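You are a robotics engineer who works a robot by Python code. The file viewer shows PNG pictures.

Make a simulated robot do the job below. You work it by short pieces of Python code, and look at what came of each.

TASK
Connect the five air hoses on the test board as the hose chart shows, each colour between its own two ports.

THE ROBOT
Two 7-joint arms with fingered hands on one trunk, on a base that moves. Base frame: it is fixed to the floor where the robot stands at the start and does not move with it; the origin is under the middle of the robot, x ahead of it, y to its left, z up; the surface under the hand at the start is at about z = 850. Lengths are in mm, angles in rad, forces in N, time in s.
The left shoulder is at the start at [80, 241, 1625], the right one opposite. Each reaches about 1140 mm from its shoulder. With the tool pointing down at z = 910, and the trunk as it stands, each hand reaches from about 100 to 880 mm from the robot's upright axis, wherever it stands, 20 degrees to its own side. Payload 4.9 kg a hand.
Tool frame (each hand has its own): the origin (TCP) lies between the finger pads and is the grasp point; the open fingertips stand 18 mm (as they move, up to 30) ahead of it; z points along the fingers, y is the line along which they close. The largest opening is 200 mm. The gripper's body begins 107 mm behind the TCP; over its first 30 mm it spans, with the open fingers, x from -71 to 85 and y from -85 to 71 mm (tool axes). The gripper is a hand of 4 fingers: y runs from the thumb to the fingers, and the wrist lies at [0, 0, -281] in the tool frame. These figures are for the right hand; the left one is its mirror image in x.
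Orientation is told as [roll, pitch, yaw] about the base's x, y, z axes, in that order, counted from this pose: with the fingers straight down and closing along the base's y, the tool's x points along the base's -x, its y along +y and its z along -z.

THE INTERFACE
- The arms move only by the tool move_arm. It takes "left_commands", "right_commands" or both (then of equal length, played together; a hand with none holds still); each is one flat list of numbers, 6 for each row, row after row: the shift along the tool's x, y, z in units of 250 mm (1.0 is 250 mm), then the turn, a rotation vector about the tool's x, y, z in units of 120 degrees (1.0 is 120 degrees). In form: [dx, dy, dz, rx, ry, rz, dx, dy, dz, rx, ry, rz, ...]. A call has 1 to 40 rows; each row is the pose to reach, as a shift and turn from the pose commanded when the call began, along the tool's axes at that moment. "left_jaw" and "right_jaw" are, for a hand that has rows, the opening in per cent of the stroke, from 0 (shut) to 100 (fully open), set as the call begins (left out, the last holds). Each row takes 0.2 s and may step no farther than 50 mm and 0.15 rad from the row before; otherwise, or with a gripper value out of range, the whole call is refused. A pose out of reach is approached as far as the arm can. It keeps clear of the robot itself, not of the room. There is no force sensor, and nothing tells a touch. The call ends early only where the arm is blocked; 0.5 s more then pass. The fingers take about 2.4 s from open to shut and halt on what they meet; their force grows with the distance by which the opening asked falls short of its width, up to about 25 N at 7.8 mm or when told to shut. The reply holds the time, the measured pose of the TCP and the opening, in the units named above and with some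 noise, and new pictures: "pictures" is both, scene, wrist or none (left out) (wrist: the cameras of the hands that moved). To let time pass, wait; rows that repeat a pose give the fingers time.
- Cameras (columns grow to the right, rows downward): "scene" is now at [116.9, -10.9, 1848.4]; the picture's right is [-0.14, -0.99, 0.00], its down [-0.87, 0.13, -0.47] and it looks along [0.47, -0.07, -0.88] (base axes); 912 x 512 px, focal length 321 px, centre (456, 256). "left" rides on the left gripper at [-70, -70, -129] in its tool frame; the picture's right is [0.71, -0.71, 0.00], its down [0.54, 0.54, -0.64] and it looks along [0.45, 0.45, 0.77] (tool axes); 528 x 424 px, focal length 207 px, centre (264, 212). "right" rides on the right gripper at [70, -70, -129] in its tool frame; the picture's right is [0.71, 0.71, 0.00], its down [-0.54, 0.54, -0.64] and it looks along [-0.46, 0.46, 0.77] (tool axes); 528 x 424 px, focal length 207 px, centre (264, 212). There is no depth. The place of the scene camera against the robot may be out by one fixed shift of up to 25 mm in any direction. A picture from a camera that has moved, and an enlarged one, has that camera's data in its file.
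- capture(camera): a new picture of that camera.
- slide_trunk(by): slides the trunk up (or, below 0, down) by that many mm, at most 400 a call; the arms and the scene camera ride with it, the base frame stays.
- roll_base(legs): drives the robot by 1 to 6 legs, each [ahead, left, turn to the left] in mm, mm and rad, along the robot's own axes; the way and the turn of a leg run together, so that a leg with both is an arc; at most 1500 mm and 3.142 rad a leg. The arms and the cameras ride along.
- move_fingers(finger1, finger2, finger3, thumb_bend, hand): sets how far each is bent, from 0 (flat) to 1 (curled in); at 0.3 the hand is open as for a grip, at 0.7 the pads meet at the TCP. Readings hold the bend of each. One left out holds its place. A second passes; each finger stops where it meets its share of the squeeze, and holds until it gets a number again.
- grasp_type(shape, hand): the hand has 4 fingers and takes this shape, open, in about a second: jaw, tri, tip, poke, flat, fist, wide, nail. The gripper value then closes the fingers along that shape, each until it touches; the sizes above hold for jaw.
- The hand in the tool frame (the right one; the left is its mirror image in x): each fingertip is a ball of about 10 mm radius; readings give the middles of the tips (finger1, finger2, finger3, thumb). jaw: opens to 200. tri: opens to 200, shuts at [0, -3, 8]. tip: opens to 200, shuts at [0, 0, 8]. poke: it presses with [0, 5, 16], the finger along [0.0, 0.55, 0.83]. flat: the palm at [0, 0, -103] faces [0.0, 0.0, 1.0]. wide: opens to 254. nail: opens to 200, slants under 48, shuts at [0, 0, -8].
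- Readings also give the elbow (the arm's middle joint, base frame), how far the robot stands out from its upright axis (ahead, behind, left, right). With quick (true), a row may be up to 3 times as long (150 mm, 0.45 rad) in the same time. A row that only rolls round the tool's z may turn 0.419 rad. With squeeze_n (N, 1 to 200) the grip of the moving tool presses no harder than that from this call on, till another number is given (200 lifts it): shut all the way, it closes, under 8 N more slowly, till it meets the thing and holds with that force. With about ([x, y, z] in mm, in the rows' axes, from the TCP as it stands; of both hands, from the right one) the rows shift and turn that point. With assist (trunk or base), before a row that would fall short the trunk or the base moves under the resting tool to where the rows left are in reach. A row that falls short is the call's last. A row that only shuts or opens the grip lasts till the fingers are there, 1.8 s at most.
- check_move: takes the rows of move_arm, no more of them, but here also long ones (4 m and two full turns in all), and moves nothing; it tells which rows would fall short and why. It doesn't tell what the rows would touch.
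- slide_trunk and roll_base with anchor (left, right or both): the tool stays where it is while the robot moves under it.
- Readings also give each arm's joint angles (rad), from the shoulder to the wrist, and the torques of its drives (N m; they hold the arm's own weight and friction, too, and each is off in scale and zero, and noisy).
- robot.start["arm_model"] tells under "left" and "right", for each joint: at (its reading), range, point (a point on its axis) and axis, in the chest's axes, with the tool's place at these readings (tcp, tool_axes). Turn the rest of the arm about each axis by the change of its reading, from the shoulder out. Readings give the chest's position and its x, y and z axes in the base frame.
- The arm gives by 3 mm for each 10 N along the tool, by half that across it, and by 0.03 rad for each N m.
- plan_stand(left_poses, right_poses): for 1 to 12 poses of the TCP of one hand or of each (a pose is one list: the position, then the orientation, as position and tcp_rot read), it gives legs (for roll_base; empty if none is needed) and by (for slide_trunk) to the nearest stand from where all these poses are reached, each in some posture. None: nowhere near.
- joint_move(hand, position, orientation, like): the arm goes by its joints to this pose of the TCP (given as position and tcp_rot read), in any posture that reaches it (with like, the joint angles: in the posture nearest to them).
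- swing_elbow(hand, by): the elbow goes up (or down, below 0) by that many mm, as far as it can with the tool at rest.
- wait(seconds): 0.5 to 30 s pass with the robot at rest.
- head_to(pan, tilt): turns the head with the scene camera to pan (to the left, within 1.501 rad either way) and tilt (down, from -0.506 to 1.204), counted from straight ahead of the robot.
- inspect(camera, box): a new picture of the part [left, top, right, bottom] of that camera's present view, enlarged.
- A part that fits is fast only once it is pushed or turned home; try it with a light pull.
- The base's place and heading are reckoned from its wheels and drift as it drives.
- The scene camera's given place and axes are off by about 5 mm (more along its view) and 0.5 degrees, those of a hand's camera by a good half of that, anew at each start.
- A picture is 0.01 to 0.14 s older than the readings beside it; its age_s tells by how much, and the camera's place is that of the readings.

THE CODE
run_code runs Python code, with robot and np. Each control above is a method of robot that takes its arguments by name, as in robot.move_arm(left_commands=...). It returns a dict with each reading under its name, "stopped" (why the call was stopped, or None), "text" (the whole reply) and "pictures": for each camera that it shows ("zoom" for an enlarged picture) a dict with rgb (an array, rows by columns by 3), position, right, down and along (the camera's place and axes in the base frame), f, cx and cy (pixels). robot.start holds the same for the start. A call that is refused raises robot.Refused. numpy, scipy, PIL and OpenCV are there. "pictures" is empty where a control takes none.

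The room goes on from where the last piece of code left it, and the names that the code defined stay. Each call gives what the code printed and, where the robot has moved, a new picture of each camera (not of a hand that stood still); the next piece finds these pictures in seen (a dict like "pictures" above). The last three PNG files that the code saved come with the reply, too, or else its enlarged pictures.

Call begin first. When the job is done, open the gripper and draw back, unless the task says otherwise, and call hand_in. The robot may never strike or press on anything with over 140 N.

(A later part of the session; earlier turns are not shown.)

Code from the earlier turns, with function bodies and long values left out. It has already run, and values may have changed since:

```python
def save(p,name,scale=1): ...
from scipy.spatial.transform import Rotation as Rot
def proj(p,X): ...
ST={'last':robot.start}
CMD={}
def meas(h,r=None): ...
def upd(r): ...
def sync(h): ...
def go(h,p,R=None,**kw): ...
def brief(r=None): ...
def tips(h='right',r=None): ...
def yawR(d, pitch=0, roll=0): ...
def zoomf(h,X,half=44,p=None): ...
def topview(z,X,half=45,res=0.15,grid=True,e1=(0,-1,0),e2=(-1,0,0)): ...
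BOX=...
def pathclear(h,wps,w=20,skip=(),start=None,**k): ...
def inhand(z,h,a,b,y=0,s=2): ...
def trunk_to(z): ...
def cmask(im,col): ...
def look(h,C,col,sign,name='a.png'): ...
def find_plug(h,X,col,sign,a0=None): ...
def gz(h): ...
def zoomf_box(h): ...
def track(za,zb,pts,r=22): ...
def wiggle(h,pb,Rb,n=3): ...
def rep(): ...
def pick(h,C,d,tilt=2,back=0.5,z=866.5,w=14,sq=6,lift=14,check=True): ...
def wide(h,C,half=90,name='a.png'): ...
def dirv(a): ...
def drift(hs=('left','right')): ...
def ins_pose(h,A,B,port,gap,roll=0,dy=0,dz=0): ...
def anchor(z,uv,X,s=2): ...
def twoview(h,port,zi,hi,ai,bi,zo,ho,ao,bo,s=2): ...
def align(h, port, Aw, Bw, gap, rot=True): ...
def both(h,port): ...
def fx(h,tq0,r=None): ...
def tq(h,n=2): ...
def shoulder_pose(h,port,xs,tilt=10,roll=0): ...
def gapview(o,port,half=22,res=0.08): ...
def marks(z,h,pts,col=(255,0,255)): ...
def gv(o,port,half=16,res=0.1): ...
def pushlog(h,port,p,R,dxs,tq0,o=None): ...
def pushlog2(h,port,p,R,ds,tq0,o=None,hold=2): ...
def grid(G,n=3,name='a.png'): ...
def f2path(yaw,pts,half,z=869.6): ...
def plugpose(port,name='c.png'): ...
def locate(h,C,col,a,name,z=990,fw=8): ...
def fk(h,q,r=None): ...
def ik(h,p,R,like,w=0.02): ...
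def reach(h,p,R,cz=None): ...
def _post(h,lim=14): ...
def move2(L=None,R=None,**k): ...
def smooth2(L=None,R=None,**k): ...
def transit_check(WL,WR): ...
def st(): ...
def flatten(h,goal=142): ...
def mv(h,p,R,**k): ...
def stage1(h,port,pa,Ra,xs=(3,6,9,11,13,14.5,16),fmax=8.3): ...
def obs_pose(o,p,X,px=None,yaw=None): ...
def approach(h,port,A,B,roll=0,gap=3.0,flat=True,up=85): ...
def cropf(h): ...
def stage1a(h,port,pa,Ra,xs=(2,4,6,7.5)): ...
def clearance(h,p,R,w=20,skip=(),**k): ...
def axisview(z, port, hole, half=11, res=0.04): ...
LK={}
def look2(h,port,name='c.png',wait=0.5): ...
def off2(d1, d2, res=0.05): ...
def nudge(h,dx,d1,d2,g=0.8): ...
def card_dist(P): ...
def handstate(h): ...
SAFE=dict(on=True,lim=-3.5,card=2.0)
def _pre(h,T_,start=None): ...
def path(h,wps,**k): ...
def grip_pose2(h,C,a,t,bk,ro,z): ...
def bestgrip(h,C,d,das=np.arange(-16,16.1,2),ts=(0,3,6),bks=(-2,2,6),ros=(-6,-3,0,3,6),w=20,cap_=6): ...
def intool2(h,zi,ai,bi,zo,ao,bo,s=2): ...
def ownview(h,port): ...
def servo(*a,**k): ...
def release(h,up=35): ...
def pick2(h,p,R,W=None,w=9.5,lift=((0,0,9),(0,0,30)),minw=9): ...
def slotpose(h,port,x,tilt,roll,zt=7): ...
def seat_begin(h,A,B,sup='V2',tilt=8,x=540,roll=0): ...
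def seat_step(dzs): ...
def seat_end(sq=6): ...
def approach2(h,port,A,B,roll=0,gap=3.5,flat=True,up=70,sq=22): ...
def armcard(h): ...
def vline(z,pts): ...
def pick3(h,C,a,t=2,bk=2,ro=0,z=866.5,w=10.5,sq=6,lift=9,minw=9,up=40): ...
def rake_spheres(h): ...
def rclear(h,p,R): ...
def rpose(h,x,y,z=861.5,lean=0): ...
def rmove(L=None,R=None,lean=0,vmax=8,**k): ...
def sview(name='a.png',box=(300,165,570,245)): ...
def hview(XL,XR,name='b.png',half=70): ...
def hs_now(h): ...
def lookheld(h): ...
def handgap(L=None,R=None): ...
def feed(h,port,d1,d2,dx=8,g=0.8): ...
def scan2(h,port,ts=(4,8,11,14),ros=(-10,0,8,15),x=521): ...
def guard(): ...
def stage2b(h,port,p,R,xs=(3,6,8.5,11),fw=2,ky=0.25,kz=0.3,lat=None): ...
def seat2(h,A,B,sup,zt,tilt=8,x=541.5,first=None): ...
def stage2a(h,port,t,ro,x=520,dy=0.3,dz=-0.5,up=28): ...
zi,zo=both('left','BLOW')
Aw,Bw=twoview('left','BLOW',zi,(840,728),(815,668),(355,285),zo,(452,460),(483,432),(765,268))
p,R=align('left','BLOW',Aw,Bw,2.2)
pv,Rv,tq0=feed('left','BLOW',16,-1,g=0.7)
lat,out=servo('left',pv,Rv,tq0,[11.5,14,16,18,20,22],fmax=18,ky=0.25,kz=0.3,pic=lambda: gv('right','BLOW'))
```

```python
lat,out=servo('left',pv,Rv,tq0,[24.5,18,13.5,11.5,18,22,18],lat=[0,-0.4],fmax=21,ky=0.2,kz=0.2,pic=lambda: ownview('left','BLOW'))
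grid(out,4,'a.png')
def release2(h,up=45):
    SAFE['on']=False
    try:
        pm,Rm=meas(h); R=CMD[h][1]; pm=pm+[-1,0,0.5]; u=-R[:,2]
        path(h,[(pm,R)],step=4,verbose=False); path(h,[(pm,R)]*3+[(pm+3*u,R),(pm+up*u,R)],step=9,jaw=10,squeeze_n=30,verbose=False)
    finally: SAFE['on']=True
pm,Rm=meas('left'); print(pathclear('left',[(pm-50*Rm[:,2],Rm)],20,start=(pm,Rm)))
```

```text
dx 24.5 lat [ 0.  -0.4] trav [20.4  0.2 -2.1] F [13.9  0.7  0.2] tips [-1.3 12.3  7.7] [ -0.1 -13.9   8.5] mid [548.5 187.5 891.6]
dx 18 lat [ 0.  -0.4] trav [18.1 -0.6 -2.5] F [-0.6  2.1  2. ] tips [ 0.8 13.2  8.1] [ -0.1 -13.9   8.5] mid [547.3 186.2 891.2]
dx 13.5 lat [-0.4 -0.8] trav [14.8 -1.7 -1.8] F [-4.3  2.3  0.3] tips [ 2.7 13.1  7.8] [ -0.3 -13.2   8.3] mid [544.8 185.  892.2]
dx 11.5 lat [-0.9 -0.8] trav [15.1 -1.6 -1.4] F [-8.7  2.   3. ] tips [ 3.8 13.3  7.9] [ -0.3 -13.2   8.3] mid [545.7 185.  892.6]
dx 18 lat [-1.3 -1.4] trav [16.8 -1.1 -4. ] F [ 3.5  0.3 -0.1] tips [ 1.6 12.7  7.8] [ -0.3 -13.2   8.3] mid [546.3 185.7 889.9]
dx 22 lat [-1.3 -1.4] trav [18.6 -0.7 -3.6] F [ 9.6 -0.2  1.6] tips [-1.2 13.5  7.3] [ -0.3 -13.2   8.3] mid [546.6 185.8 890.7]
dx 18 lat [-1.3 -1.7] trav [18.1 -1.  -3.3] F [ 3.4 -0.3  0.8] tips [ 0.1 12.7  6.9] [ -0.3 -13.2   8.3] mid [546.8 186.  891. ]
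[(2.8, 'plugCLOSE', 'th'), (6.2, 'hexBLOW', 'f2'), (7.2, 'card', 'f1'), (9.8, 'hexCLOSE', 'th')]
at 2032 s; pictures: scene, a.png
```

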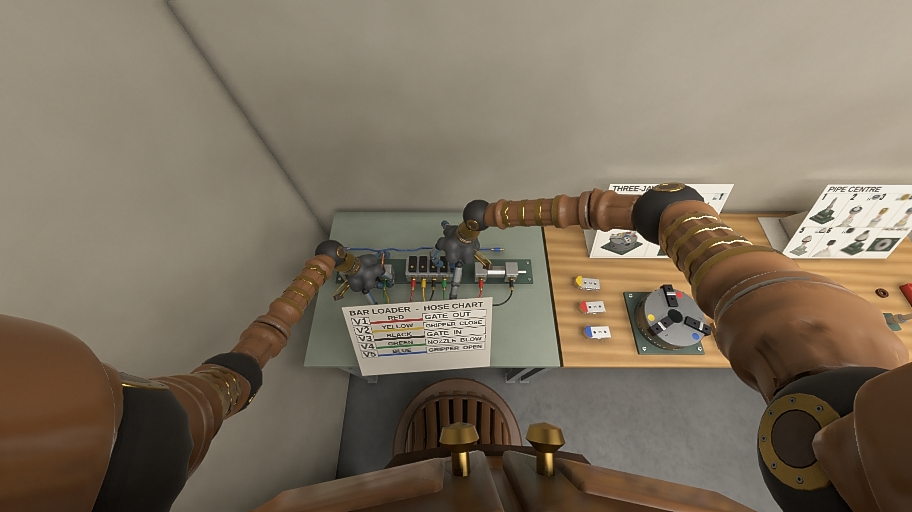

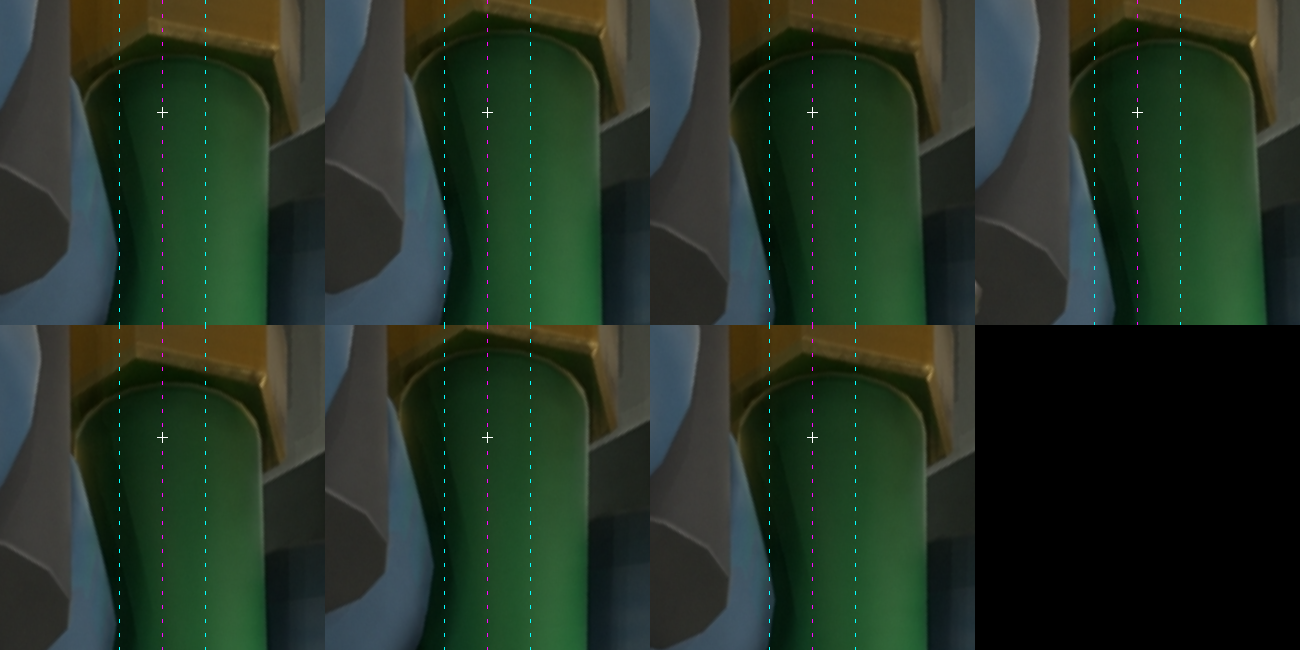

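```python
release2('left',up=60); BOX['plugBLOW']=(525,562,180,196,888,904); SAFE['card']=2
smooth2(L=(CMD['left'][0]+[10,10,60],CMD['left'][1])); smooth2(L=([560,235,1040],yawR(-175))); plugpose('BLOW'); brief()
```

```text
[-63.5  108.48 276.78] [ -28.46 -338.16  217.01]
left_elbow [177.2, 395.4, 1387.1]; right_elbow [430.2, -437.6, 1506.4]; stands out [736.0, 300.0, 566.0, 444.0]; robot x, y, heading [1.8, -81.2, 0.001]; chest position [6.4, -77.7, 1758.8];
at 2040 s; pictures: scene, left, c.png
```

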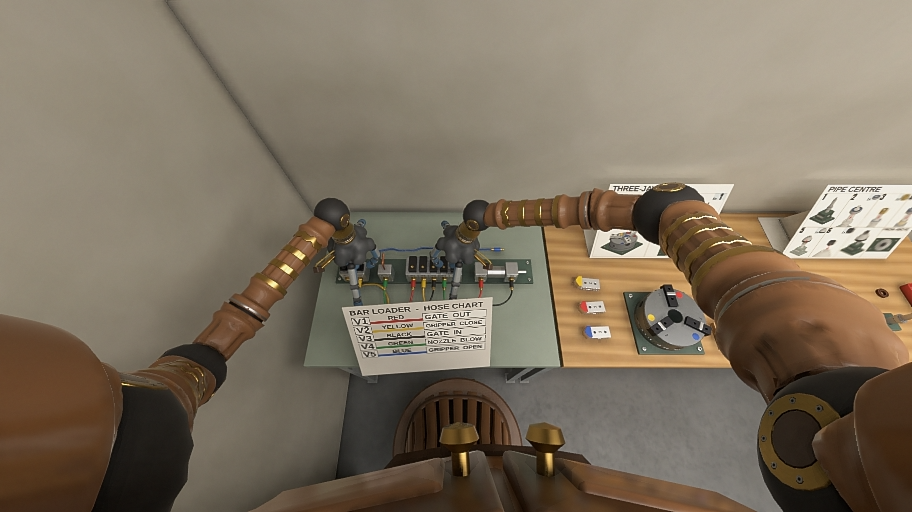

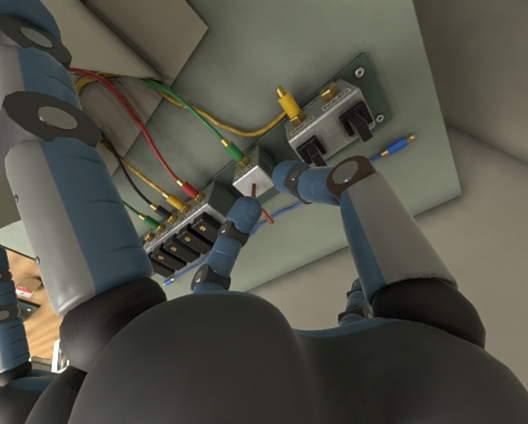

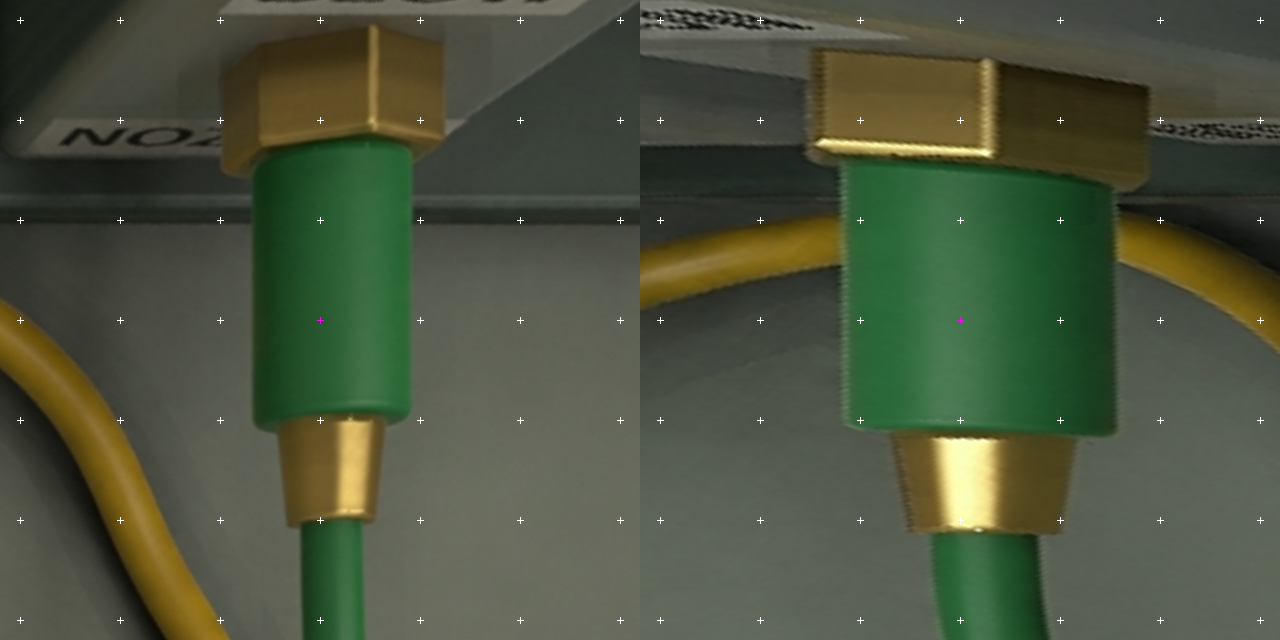

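```python
An,Bn=np.array([26.5,0,7.]),np.array([-20.3,0,5.5])
for ro in (-25,-20,-15,-8,0,10,20):
    p,R=ins_pose('left',An,Bn,'OPEN',3.5,roll=ro); up=-R[:,2]
    print(ro,pathclear('left',[(p,R),(p+[14,0,0],R)],12,f1=(115,6),f3=(115,6),start=(p+60*up,R))[:3], '| flat', pathclear('left',[(p,R),(p+[14,0,0],R)],12,f1=(115,6),start=(p+60*up,R))[:3])
for ro in (0,8,12,16,20):
    p,R=ins_pose('right',An*[-1,1,1],Bn*[-1,1,1],'V5',3.5,roll=ro); up=-R[:,2]
    print(ro,pathclear('right',[(p,R),(p+[14,0,0],R)],12,f1=(115,6),f3=(115,6),start=(p+60*up,R))[:4], '| flat', pathclear('right',[(p,R),(p+[14,0,0],R)],12,f1=(115,6),start=(p+60*up,R))[:3])
```

```text
-25 [(0.7, 'grip', 'f3'), (3.6, 'jaws', 'f3'), (8.7, 'plugCLOSE', 'f2')] | flat [(6.1, 'jaws', 'f3'), (8.7, 'plugCLOSE', 'f2'), (9.2, 'hexOPEN', 'th')]
-20 [(-1.6, 'jaws', 'f3'), (1.4, 'grip', 'f3'), (7.1, 'plugCLOSE', 'f2')] | flat [(0.3, 'jaws', 'f3'), (7.1, 'plugCLOSE', 'f2'), (9.3, 'hexOPEN', 'th')]
-15 [(-6.7, 'jaws', 'f3'), (1.9, 'grip', 'f3'), (5.7, 'plugCLOSE', 'f2')] | flat [(-3.8, 'jaws', 'f3'), (5.7, 'plugCLOSE', 'f2'), (9.4, 'hexOPEN', 'th')]
-8 [(-6.5, 'jaws', 'f3'), (2.0, 'grip', 'f3'), (2.0, 'plugCLOSE', 'f2')] | flat [(-3.6, 'jaws', 'f3'), (2.0, 'plugCLOSE', 'f2'), (9.6, 'hexOPEN', 'th')]
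0 [(-5.7, 'jaws', 'f3'), (-1.9, 'plugCLOSE', 'f2'), (2.0, 'grip', 'f3')] | flat [(-2.9, 'jaws', 'f3'), (-1.9, 'plugCLOSE', 'f2'), (9.7, 'hexOPEN', 'f2')]
10 [(-7.0, 'jaws', 'f3'), (-5.8, 'plugCLOSE', 'f2'), (2.0, 'grip', 'f3')] | flat [(-5.8, 'plugCLOSE', 'f2'), (-4.0, 'jaws', 'f3'), (9.1, 'hexCLOSE', 'f2')]
20 [(-11.1, 'plugCLOSE', 'f2'), (-10.6, 'jaws', 'f3'), (1.4, 'grip', 'f3')] | flat [(-11.1, 'plugCLOSE', 'f2'), (-6.5, 'jaws', 'f3'), (8.8, 'hexCLOSE', 'f2')]
0 [(-11.6, 'coil', 'f3'), (-11.0, 'man', 'f3'), (-6.4, 'plugV4', 'f2'), (9.0, 'hexV4', 'f2')] | flat [(-6.4, 'plugV4', 'f2'), (-2.0, 'coil', 'f3'), (8.0, 'man', 'f3')]
8 [(-11.6, 'coil', 'f3'), (-11.1, 'man', 'f3'), (-2.8, 'plugV4', 'f2'), (0.0, 'card', 'f1')] | flat [(-2.8, 'plugV4', 'f2'), (-2.4, 'coil', 'f3'), (0.0, 'card', 'f1')]
12 [(-11.6, 'coil', 'f3'), (-11.1, 'man', 'f3'), (-5.1, 'card', 'f1'), (-2.0, 'plugV4', 'f2')] | flat [(-5.1, 'card', 'f1'), (-2.9, 'coil', 'f3'), (-2.0, 'plugV4', 'f2')]
16 [(-11.6, 'coil', 'f3'), (-11.1, 'man', 'f3'), (-10.2, 'card', 'f1'), (-0.9, 'plugV4', 'f2')] | flat [(-10.2, 'card', 'f1'), (-3.5, 'coil', 'f3'), (-0.9, 'plugV4', 'f2')]
20 [(-11.6, 'coil', 'f3'), (-11.1, 'card', 'f1'), (-11.1, 'man', 'f3'), (0.4, 'plugV4', 'f2')] | flat [(-11.1, 'card', 'f1'), (-3.5, 'coil', 'f3'), (0.4, 'plugV4', 'f2')]
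at 2040 s; pictures: none, as the robot has not moved
```

```python
smooth2(R=([590,-20,1020],yawR(12))); upd(robot.wait(seconds=0.5))
zs=zoomf('right',np.array([450,-82,870.]),120); save(zs,'a.png',2); print(proj(zs,np.array([450,-82,852.]))*2)
```

```text
[503.19  12.44]
at 2042 s; pictures: scene, right, a.png
```

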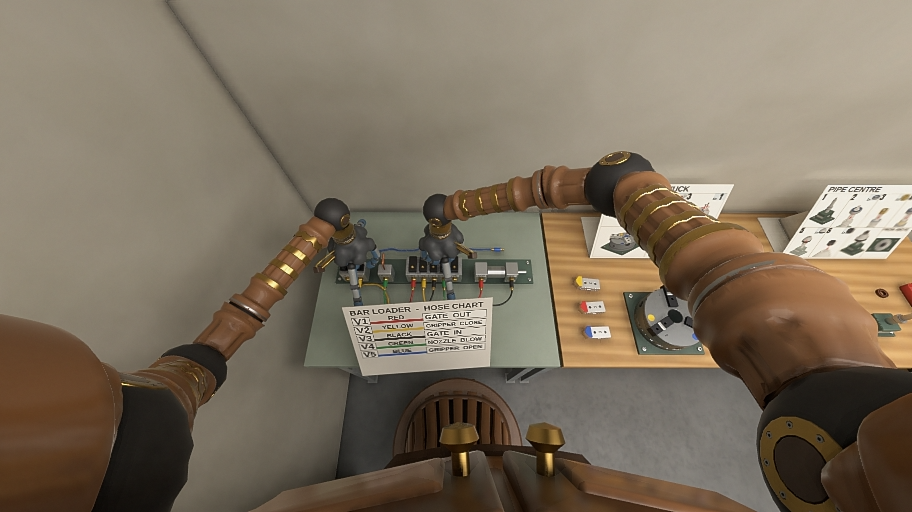

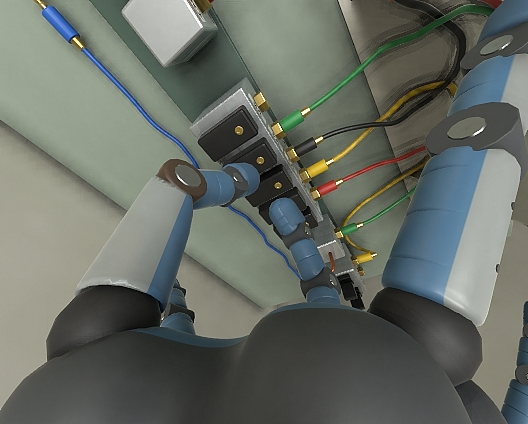

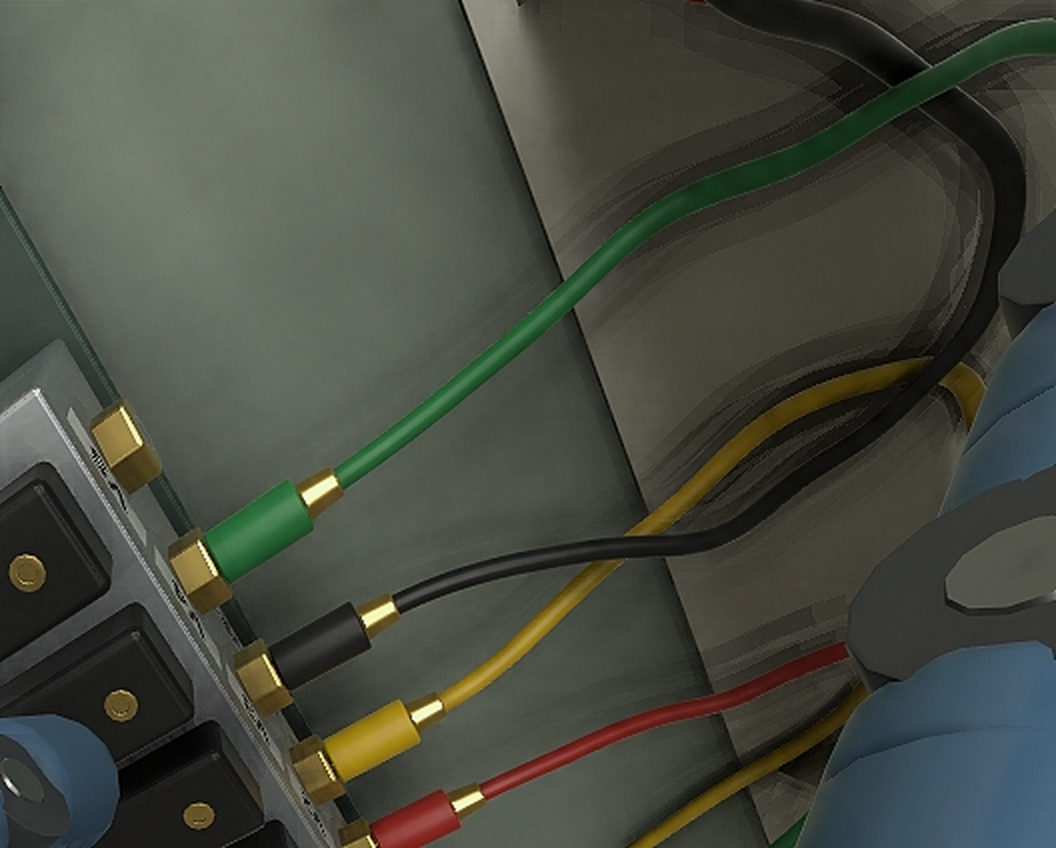

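```python
WL=[([590,270,1080],yawR(-150)),([620,320,1090],yawR(-120)),([690,360,1070],yawR(-90))]
WR=[([600,-100,1070],yawR(-15)),([620,-180,1090],yawR(-55)),([690,-227,1070],yawR(-90))]
print(pathclear('left',WL),pathclear('right',WR))
upd(robot.swing_elbow(hand='left',by=-40)); brief()
for l,r_ in zip(WL,WR): move2(L=l,R=r_,verbose=False)
move2(L=([712,368,1020],yawR(-90)),R=([712,-230,1020],yawR(-90)))
trunk_to(1640); print(armcard('left'))
CL,dL=locate('left',[712,368],'blue',90,'a.png',z=990,fw=0); CR,dR=locate('right',[712,-227],'blue',-90,'b.png',z=985); brief()
```

```text
[(21.5, 'leftwall', 'f3'), (38.1, 'card', 'f1'), (54.7, 'tube2', 'f2'), (57.0, 'jaws', 'th')] [(43.1, 'card', 'f1'), (53.5, 'coil', 'f2'), (74.5, 'man', 'f2'), (96.2, 'hexV3', 'f2')]
left_elbow [155.9, 334.2, 1352.8]; right_elbow [471.7, -346.8, 1540.5]; stands out [746.0, 300.0, 498.0, 353.0]; robot x, y, heading [1.8, -81.2, -0.001]; chest position [7.4, -76.8, 1759.9]; 
left at [ 712.9  368.9 1017.9] err [ 0.9  0.9 -2.1] rerr [-5. -2.  1.] elbow [307.1, 331.7, 1411.2] q [ 0.76  0.63 -0.92  0.95  0.5  -1.38 -0.04]
right at [ 713.  -230.2 1022.2] err [ 1.  -0.2  2.2] rerr [ 0. -3.  3.] elbow [427.6, -460.0, 1509.8] q [ 0.49  1.01 -1.87  1.09  1.15 -1.08  0.79]
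left_elbow [293.7, 360.0, 1298.5]; right_elbow [440.3, -513.4, 1454.0]; stands out [787.0, 300.0, 608.0, 513.0]; robot x, y, heading [1.8, -81.2, 0.001]; chest position [8.0, -77.5, 1639.9]; 
154.1
left blue centre [712.12 374.88 857.5 ] dir 88.5 score 0.97
right blue centre [ 711.88 -230.38  857.5 ] dir -90.0 score 0.99
left_elbow [293.0, 353.8, 1295.3]; right_elbow [432.8, -504.4, 1435.9]; stands out [787.0, 300.0, 607.0, 502.0]; robot x, y, heading [1.8, -81.2, 0.001]; chest position [7.9, -77.6, 1639.9];
at 2059 s; pictures: scene, right, left, a.png, b.png
```

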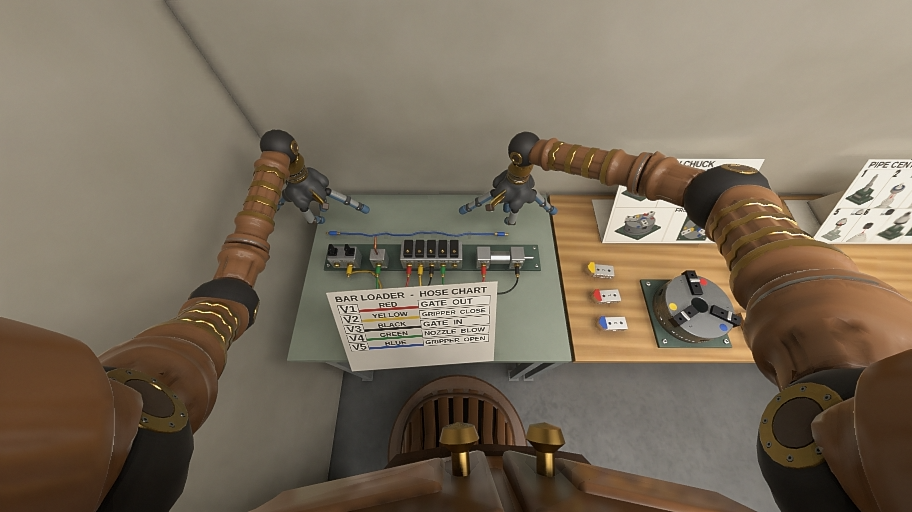

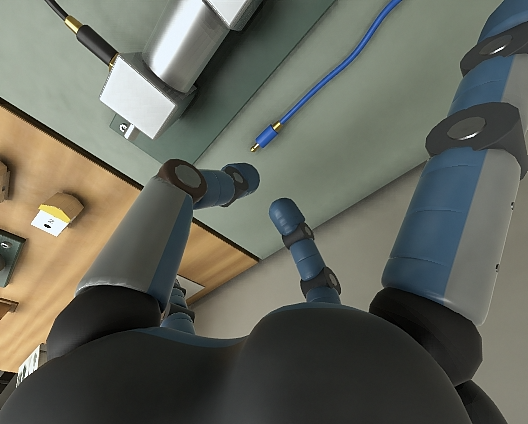

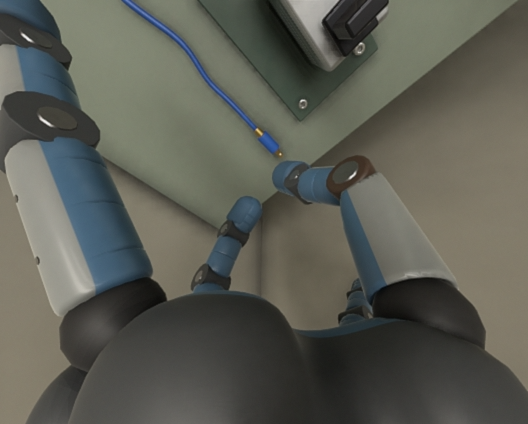

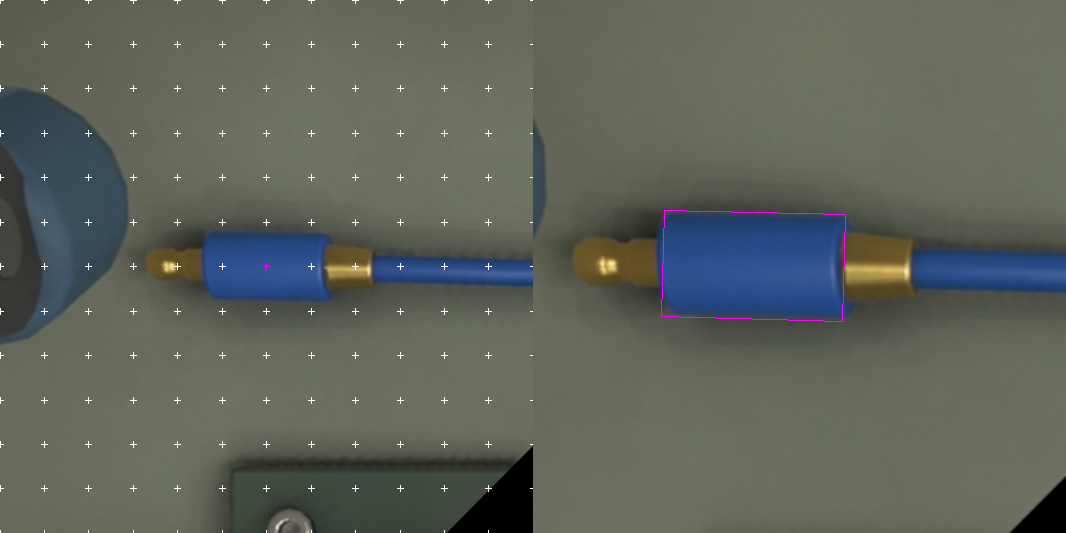

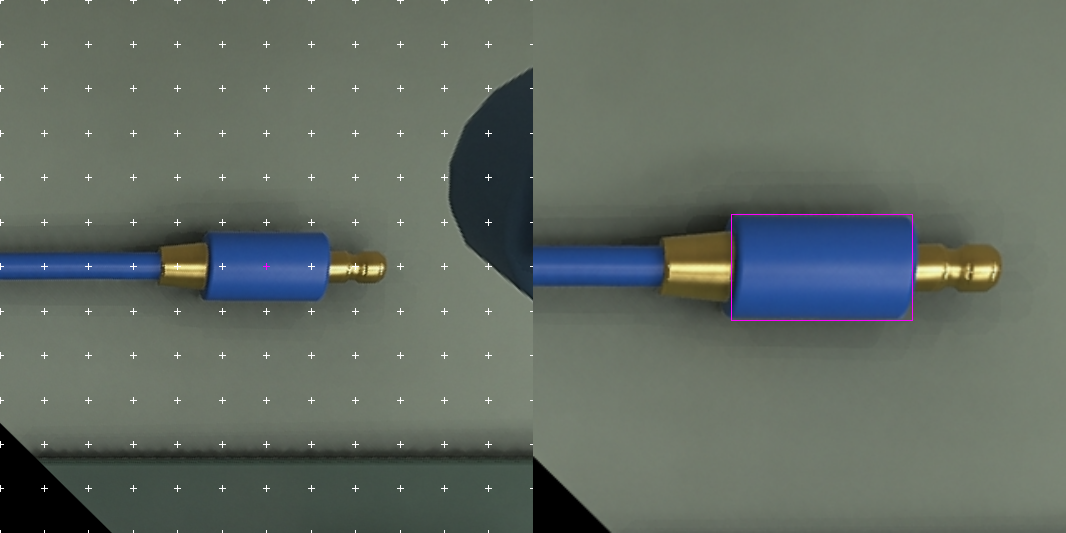

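```python
pL,RL=pick3('left',CL,89,t=2,bk=2.5,w=10.5,lift=10); print(armcard('left'))
pR,RR=pick3('right',CR,-95,bk=3,w=10.5)
smooth2(L=(pL+[6,-7,30],RL),R=(pR+[6,7,30],RR),vmax=8)
smooth2(L=([725,340,1015],yawR(-90)),R=([725,-220,1015],yawR(-95)),vmax=12,wmax=0.07)
upd(robot.slide_trunk(by=1760-ST['last']['chest position'][2])); upd(robot.wait(seconds=0.5)); sync('left'); sync('right'); print(CMD['left'][0],CMD['right'][0]); tips('left'); tips('right'); brief()
WL=[([640,320,1125],yawR(-90)),([555,305,1115],yawR(-95)),([534,240,1095],yawR(-130)),([537,150,1050],yawR(-160)),([540,100,1000],yawR(-180))]
WR=[([640,-240,1125],yawR(-93)),([555,-250,1115],yawR(-88)),([545,-220,1090],yawR(-53)),([548,-185,1045],yawR(-25)),([550,-170,990],yawR(-8))]
transit_check(WL,WR); grid([np.asarray(gz(h)['rgb']) for h in ('left','right')],2,'a.png')
```

```text
left [712.08 372.1  866.5 ] 825 [(8.5, 'plate', 'th'), (9.9, 'leftwall', 'f3')]
left at [712.3 371.3 869.1] err [ 0.22 -0.8   2.6 ] rerr [ 2.  7. -0.] elbow [319.4, 327.4, 1297.1] q [ 0.72  0.65 -0.95  0.85  0.5  -1.31 -0.04]
[ 2.4 -0.7 -8.1]
tip 12.4 [0.2, 0.68, 0.25, 0.68] [[-123.8, 0.2, 0.9], [0.2, 14.6, 6.6], [117.9, 0.0, 5.5], [-0.3, -13.5, 6.5]]
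tip 12.1 [0.26, 0.68, 0.26, 0.68] [[-116.4, 0.2, 7.5], [0.2, 14.6, 6.6], [114.7, 0.0, 6.1], [0.1, -13.8, 7.7]]
109.6
right [ 712.16 -227.11  866.5 ] 807 [(8.6, 'plate', 'th'), (17.6, 'barrel', 'th')]
right at [ 710.7 -226.9  868.5] err [-1.46  0.21  2.  ] rerr [5. 4. 1.] elbow [427.0, -428.7, 1374.6] q [ 0.41  0.97 -1.84  0.97  1.14 -1.06  0.85]
[  0.8   1.  -10.6]
tip 11.1 [0.22, 0.68, 0.22, 0.68] [[121.4, 0.7, 3.4], [0.9, 14.7, 7.6], [-121.5, -0.1, 4.4], [-0.6, -14.2, 8.3]]
tip 10.3 [0.24, 0.68, 0.25, 0.68] [[117.9, -0.6, 5.7], [0.9, 14.7, 7.6], [-118.5, 0.1, 5.2], [-0.6, -14.2, 8.3]]
[ 724.1  340.  1135.8] [ 724.2 -219.1 1134.2]
tip 12.1 [0.26, 0.68, 0.26, 0.68] [[-116.4, 0.2, 7.5], [0.2, 14.6, 6.6], [114.7, 0.0, 6.1], [-0.1, -12.9, 7.6]]
tip 10.3 [0.24, 0.68, 0.25, 0.68] [[117.9, -0.6, 5.7], [0.9, 14.7, 7.6], [-116.3, -0.3, 5.6], [-0.6, -14.2, 8.3]]
left_elbow [302.1, 351.9, 1417.6]; right_elbow [445.2, -495.0, 1567.7]; stands out [795.0, 300.0, 546.0, 496.0]; robot x, y, heading [1.8, -81.2, 0.001]; chest position [9.1, -77.9, 1759.3]; 
L [(26.5, 'card', 'f1'), (39.3, 'coil', 'f3'), (44.4, 'tube2', 'f3'), (57.6, 'man', 'f3')]
R [(23.1, 'card', 'f1'), (48.6, 'cylO', 'f2'), (66.1, 'hexOUT', 'f2'), (67.5, 'plugOUT', 'f2')]
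at 2088 s; pictures: scene, right, left, a.png
```

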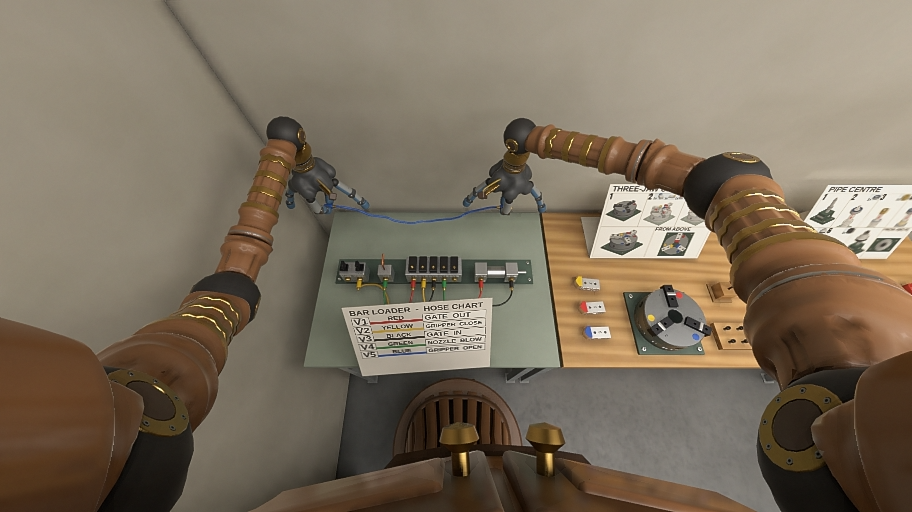

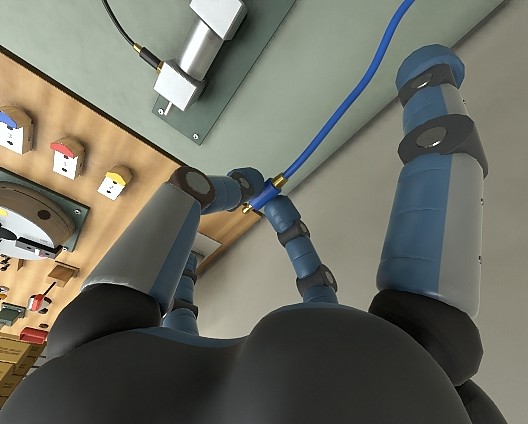

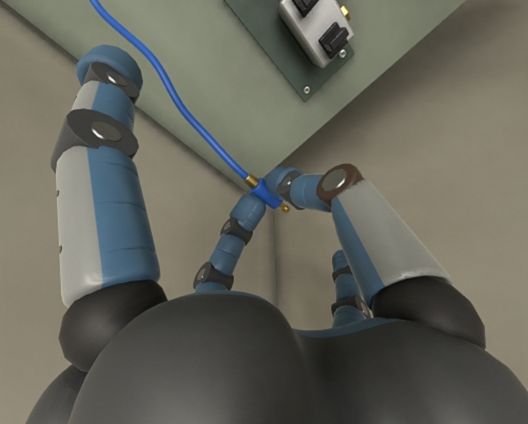

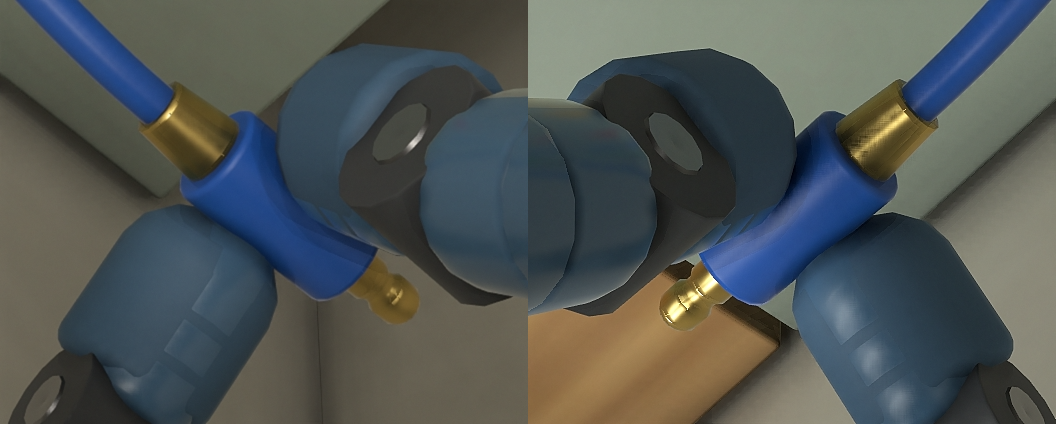

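```python
for l,r_ in list(zip(WL,WR)):
    smooth2(L=l,R=r_,vmax=15,wmax=0.075); print(ST['last']['left_elbow'],ST['last']['left_gripper_width'],ST['last']['right_gripper_width'])
zl=gz('left'); zr=gz('right'); save(zl,'a.png',2); save(zr,'b.png',2); tips('left'); tips('right')
```

```text
[224.2, 320.0, 1366.6] 12.1 10.3
[144.2, 255.0, 1324.6] 12.1 10.3
[122.5, 190.8, 1313.9] 12.1 10.3
[117.3, 137.3, 1313.4] 12.1 10.3
[127.7, 176.2, 1312.7] 12.1 10.3
tip 12.1 [0.26, 0.68, 0.26, 0.68] [[-116.4, 0.2, 7.5], [0.2, 14.6, 6.6], [114.9, -0.8, 7.3], [0.5, -12.6, 6.3]]
tip 10.3 [0.25, 0.68, 0.25, 0.68] [[117.9, -0.6, 5.7], [0.9, 14.7, 7.6], [-116.3, -0.3, 5.6], [-0.6, -14.2, 8.3]]
at 2105 s; pictures: scene, right, left, a.png, b.png
```

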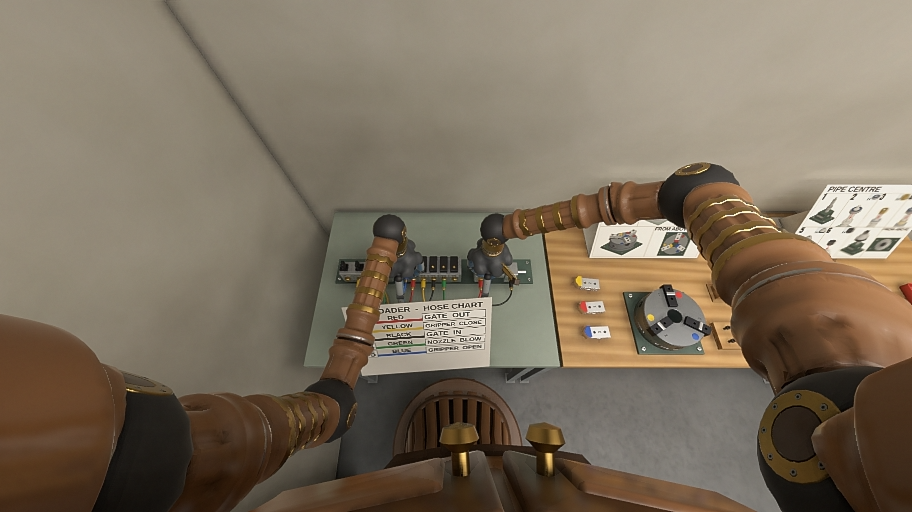

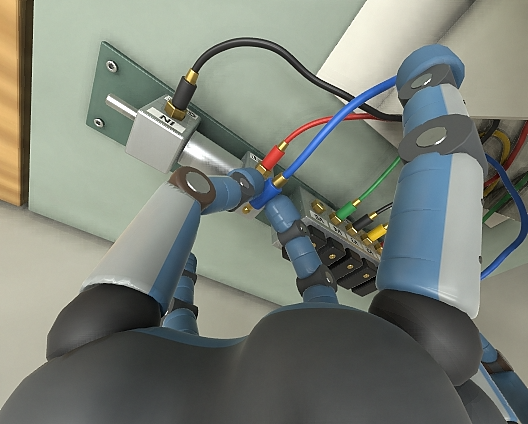

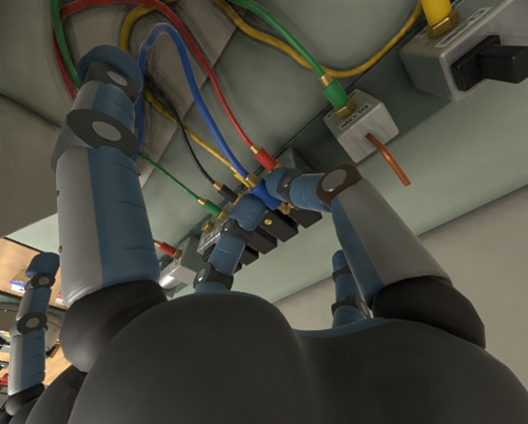

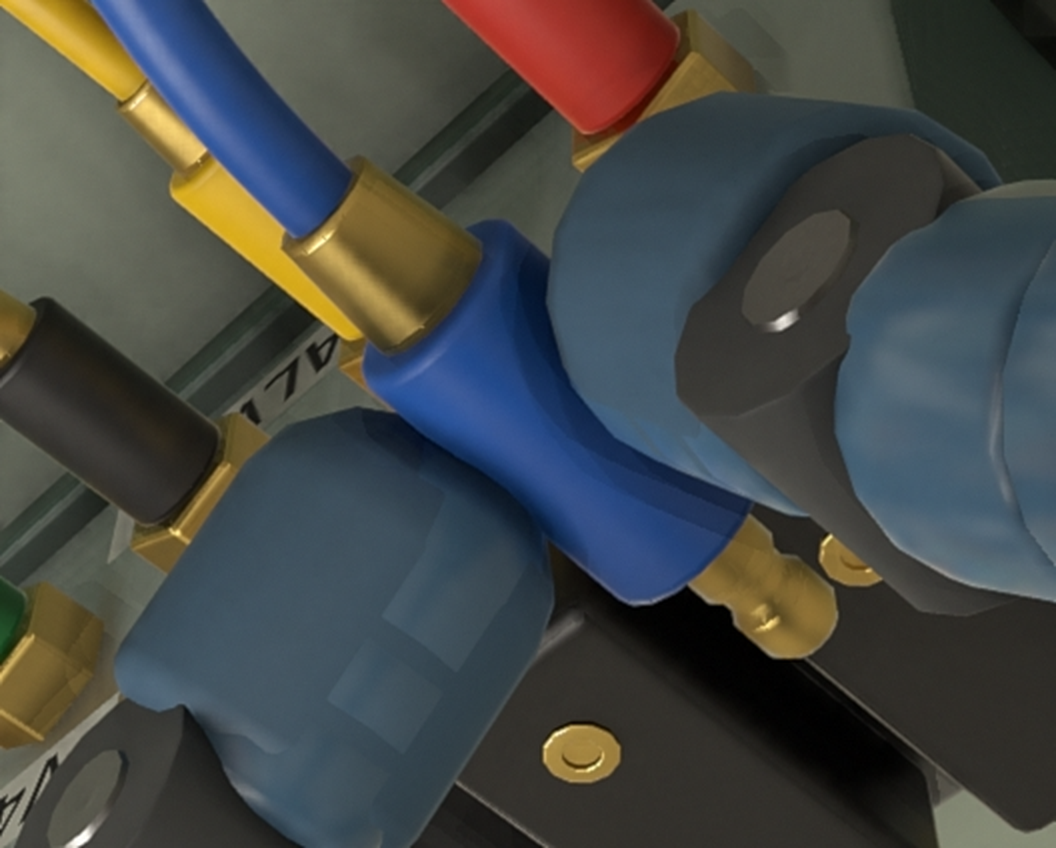

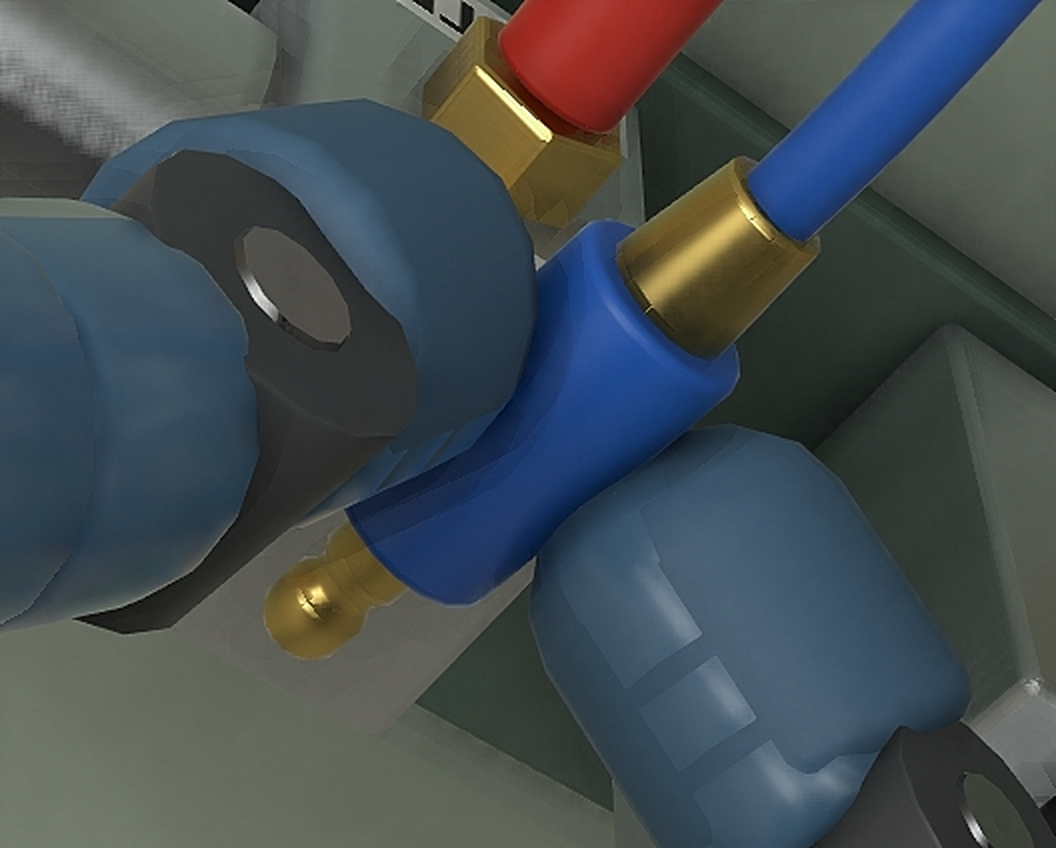

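```python
AL,BL=inhand(zl,'left',(785,607),(322,206),y=0.8)
AR,_=inhand(zr,'right',(315,607),(780,200),y=2.2); _,BR=inhand(zr,'right',(315,607),(780,200),y=-1.9); print(AR,BR)
ARf=AR+[0,1.6,0]; BRf=BR-[0,1.6,0]; AL[1]=BL[1]=0.3
seat2('right',ARf,BRf,'OUT',917.8,tilt=7,x=542)
```

```text
left A [24.81  0.8  10.01] B [-21.76   0.8   11.74] len 46.6 nipple-up deg 2.1
right A [-25.1    2.2   13.96] B [21.88  2.2  17.52] len 47.1 nipple-up deg 4.3
right A [-19.72  -1.9    5.79] B [24.61 -1.9   9.14] len 44.5 nipple-up deg 4.3
[-25.1    2.2   13.96] [24.61 -1.9   9.14]
mid [ 0.    0.11 11.53] x 542
right at [ 541.2 -155.9  924.6] err [0.62 1.3  0.16] rerr [-2. -3. -2.] elbow [410.5, -449.1, 1484.5] q [ 0.46  0.97 -2.27  1.38  0.78 -0.88  0.06]
dz -4.642815674580675
[ 0.72  2.9  -0.14] [-0.7 -0.7  1.8]
tip 10.1 [0.17, 0.68, 0.16, 0.68] [[128.2, 0.4, -0.1], [0.6, 14.9, 8.1], [-129.5, -0.2, -0.8], [-0.6, -14.2, 8.3]]
[-0.58  0.8  -5.24] [ 0.4  0.3 -1.7]
tip 14.8 [0.0, 0.67, 0.0, 0.67] [[146.4, 0.2, -12.2], [-0.3, 16.2, 8.6], [-146.3, 0.4, -14.8], [-0.4, -16.6, 7.8]]
[ 1.82  2.8  -3.54] [-0.2 -0.8 -2.7]
tip 0.0 [0.0, 0.68, 0.06, 0.7] [[138.2, -0.6, -6.7], [0.0, 5.5, 10.8], [-138.3, 0.5, -6.1], [0.2, -7.8, 10.6]]
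at 2117 s; pictures: scene, right, a.png
```

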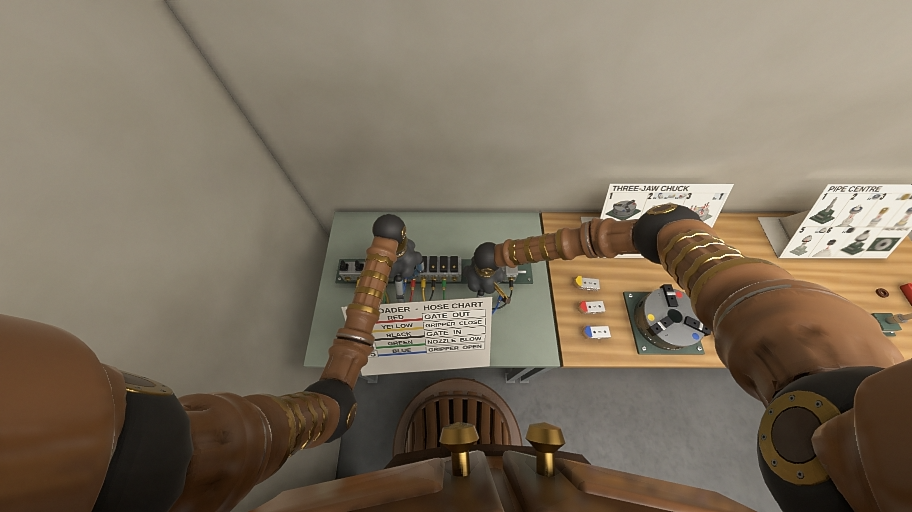

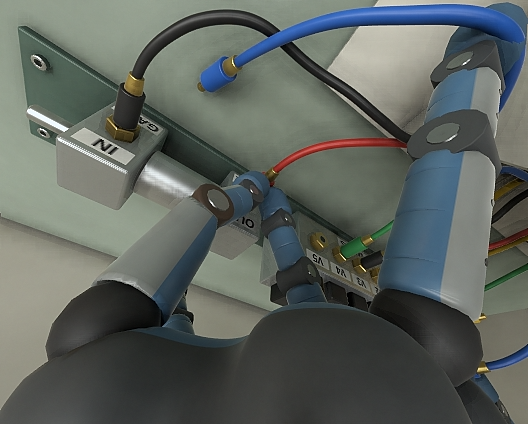

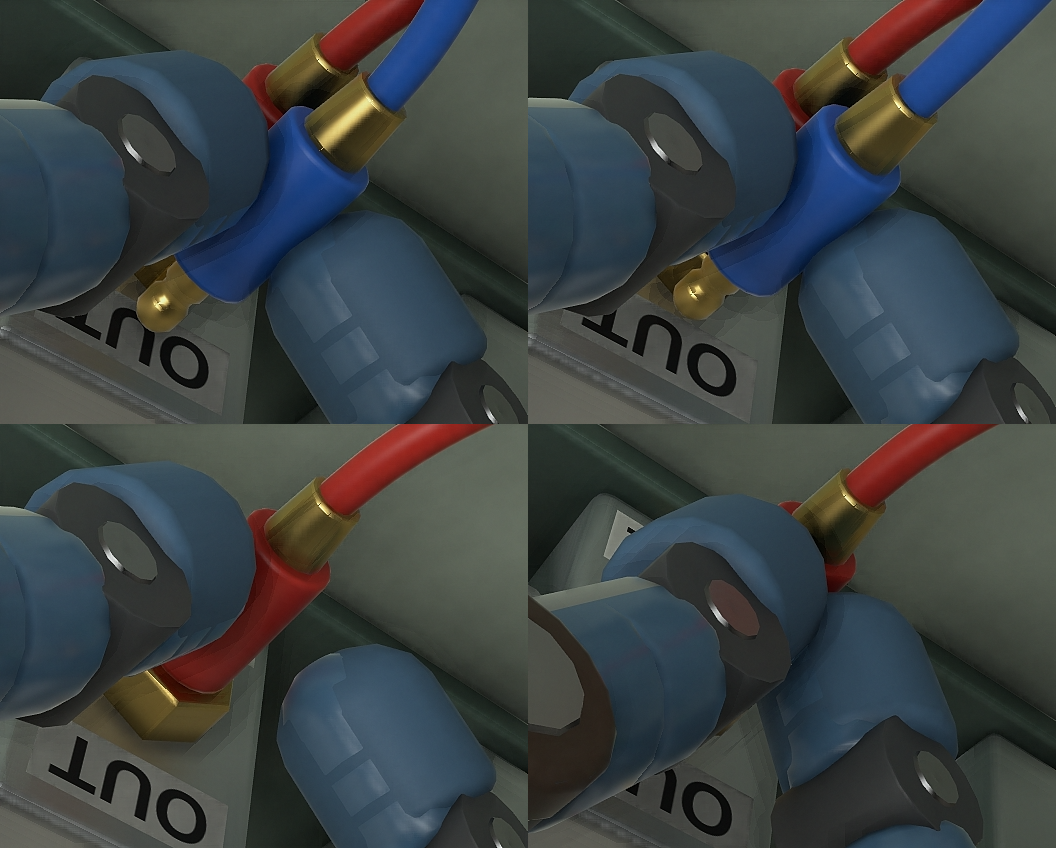

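```python
SAFE['on']=False
try: smooth2(R=(CMD['right'][0]+[5,0,25],CMD['right'][1]),vmax=10,right_jaw=10.5,squeeze_n=30)
finally: SAFE['on']=True
smooth2(R=([560,-215,1000],yawR(-8))); upd(robot.wait(seconds=0.5))
X=np.array([510,-215,857.5]); z_=zoomf('right',X,130); save(dict(rgb=topview(z_,X,110,0.3)),'a.png'); sview('b.png',box=(420,240,560,340)); tips('left')
```

```text
tip 10.3 [0.26, 0.68, 0.26, 0.68] [[-116.4, 0.2, 7.5], [0.2, 14.6, 6.6], [114.9, -0.8, 7.3], [-0.1, -13.0, 7.8]]
at 2122 s; pictures: scene, right, a.png, b.png
```

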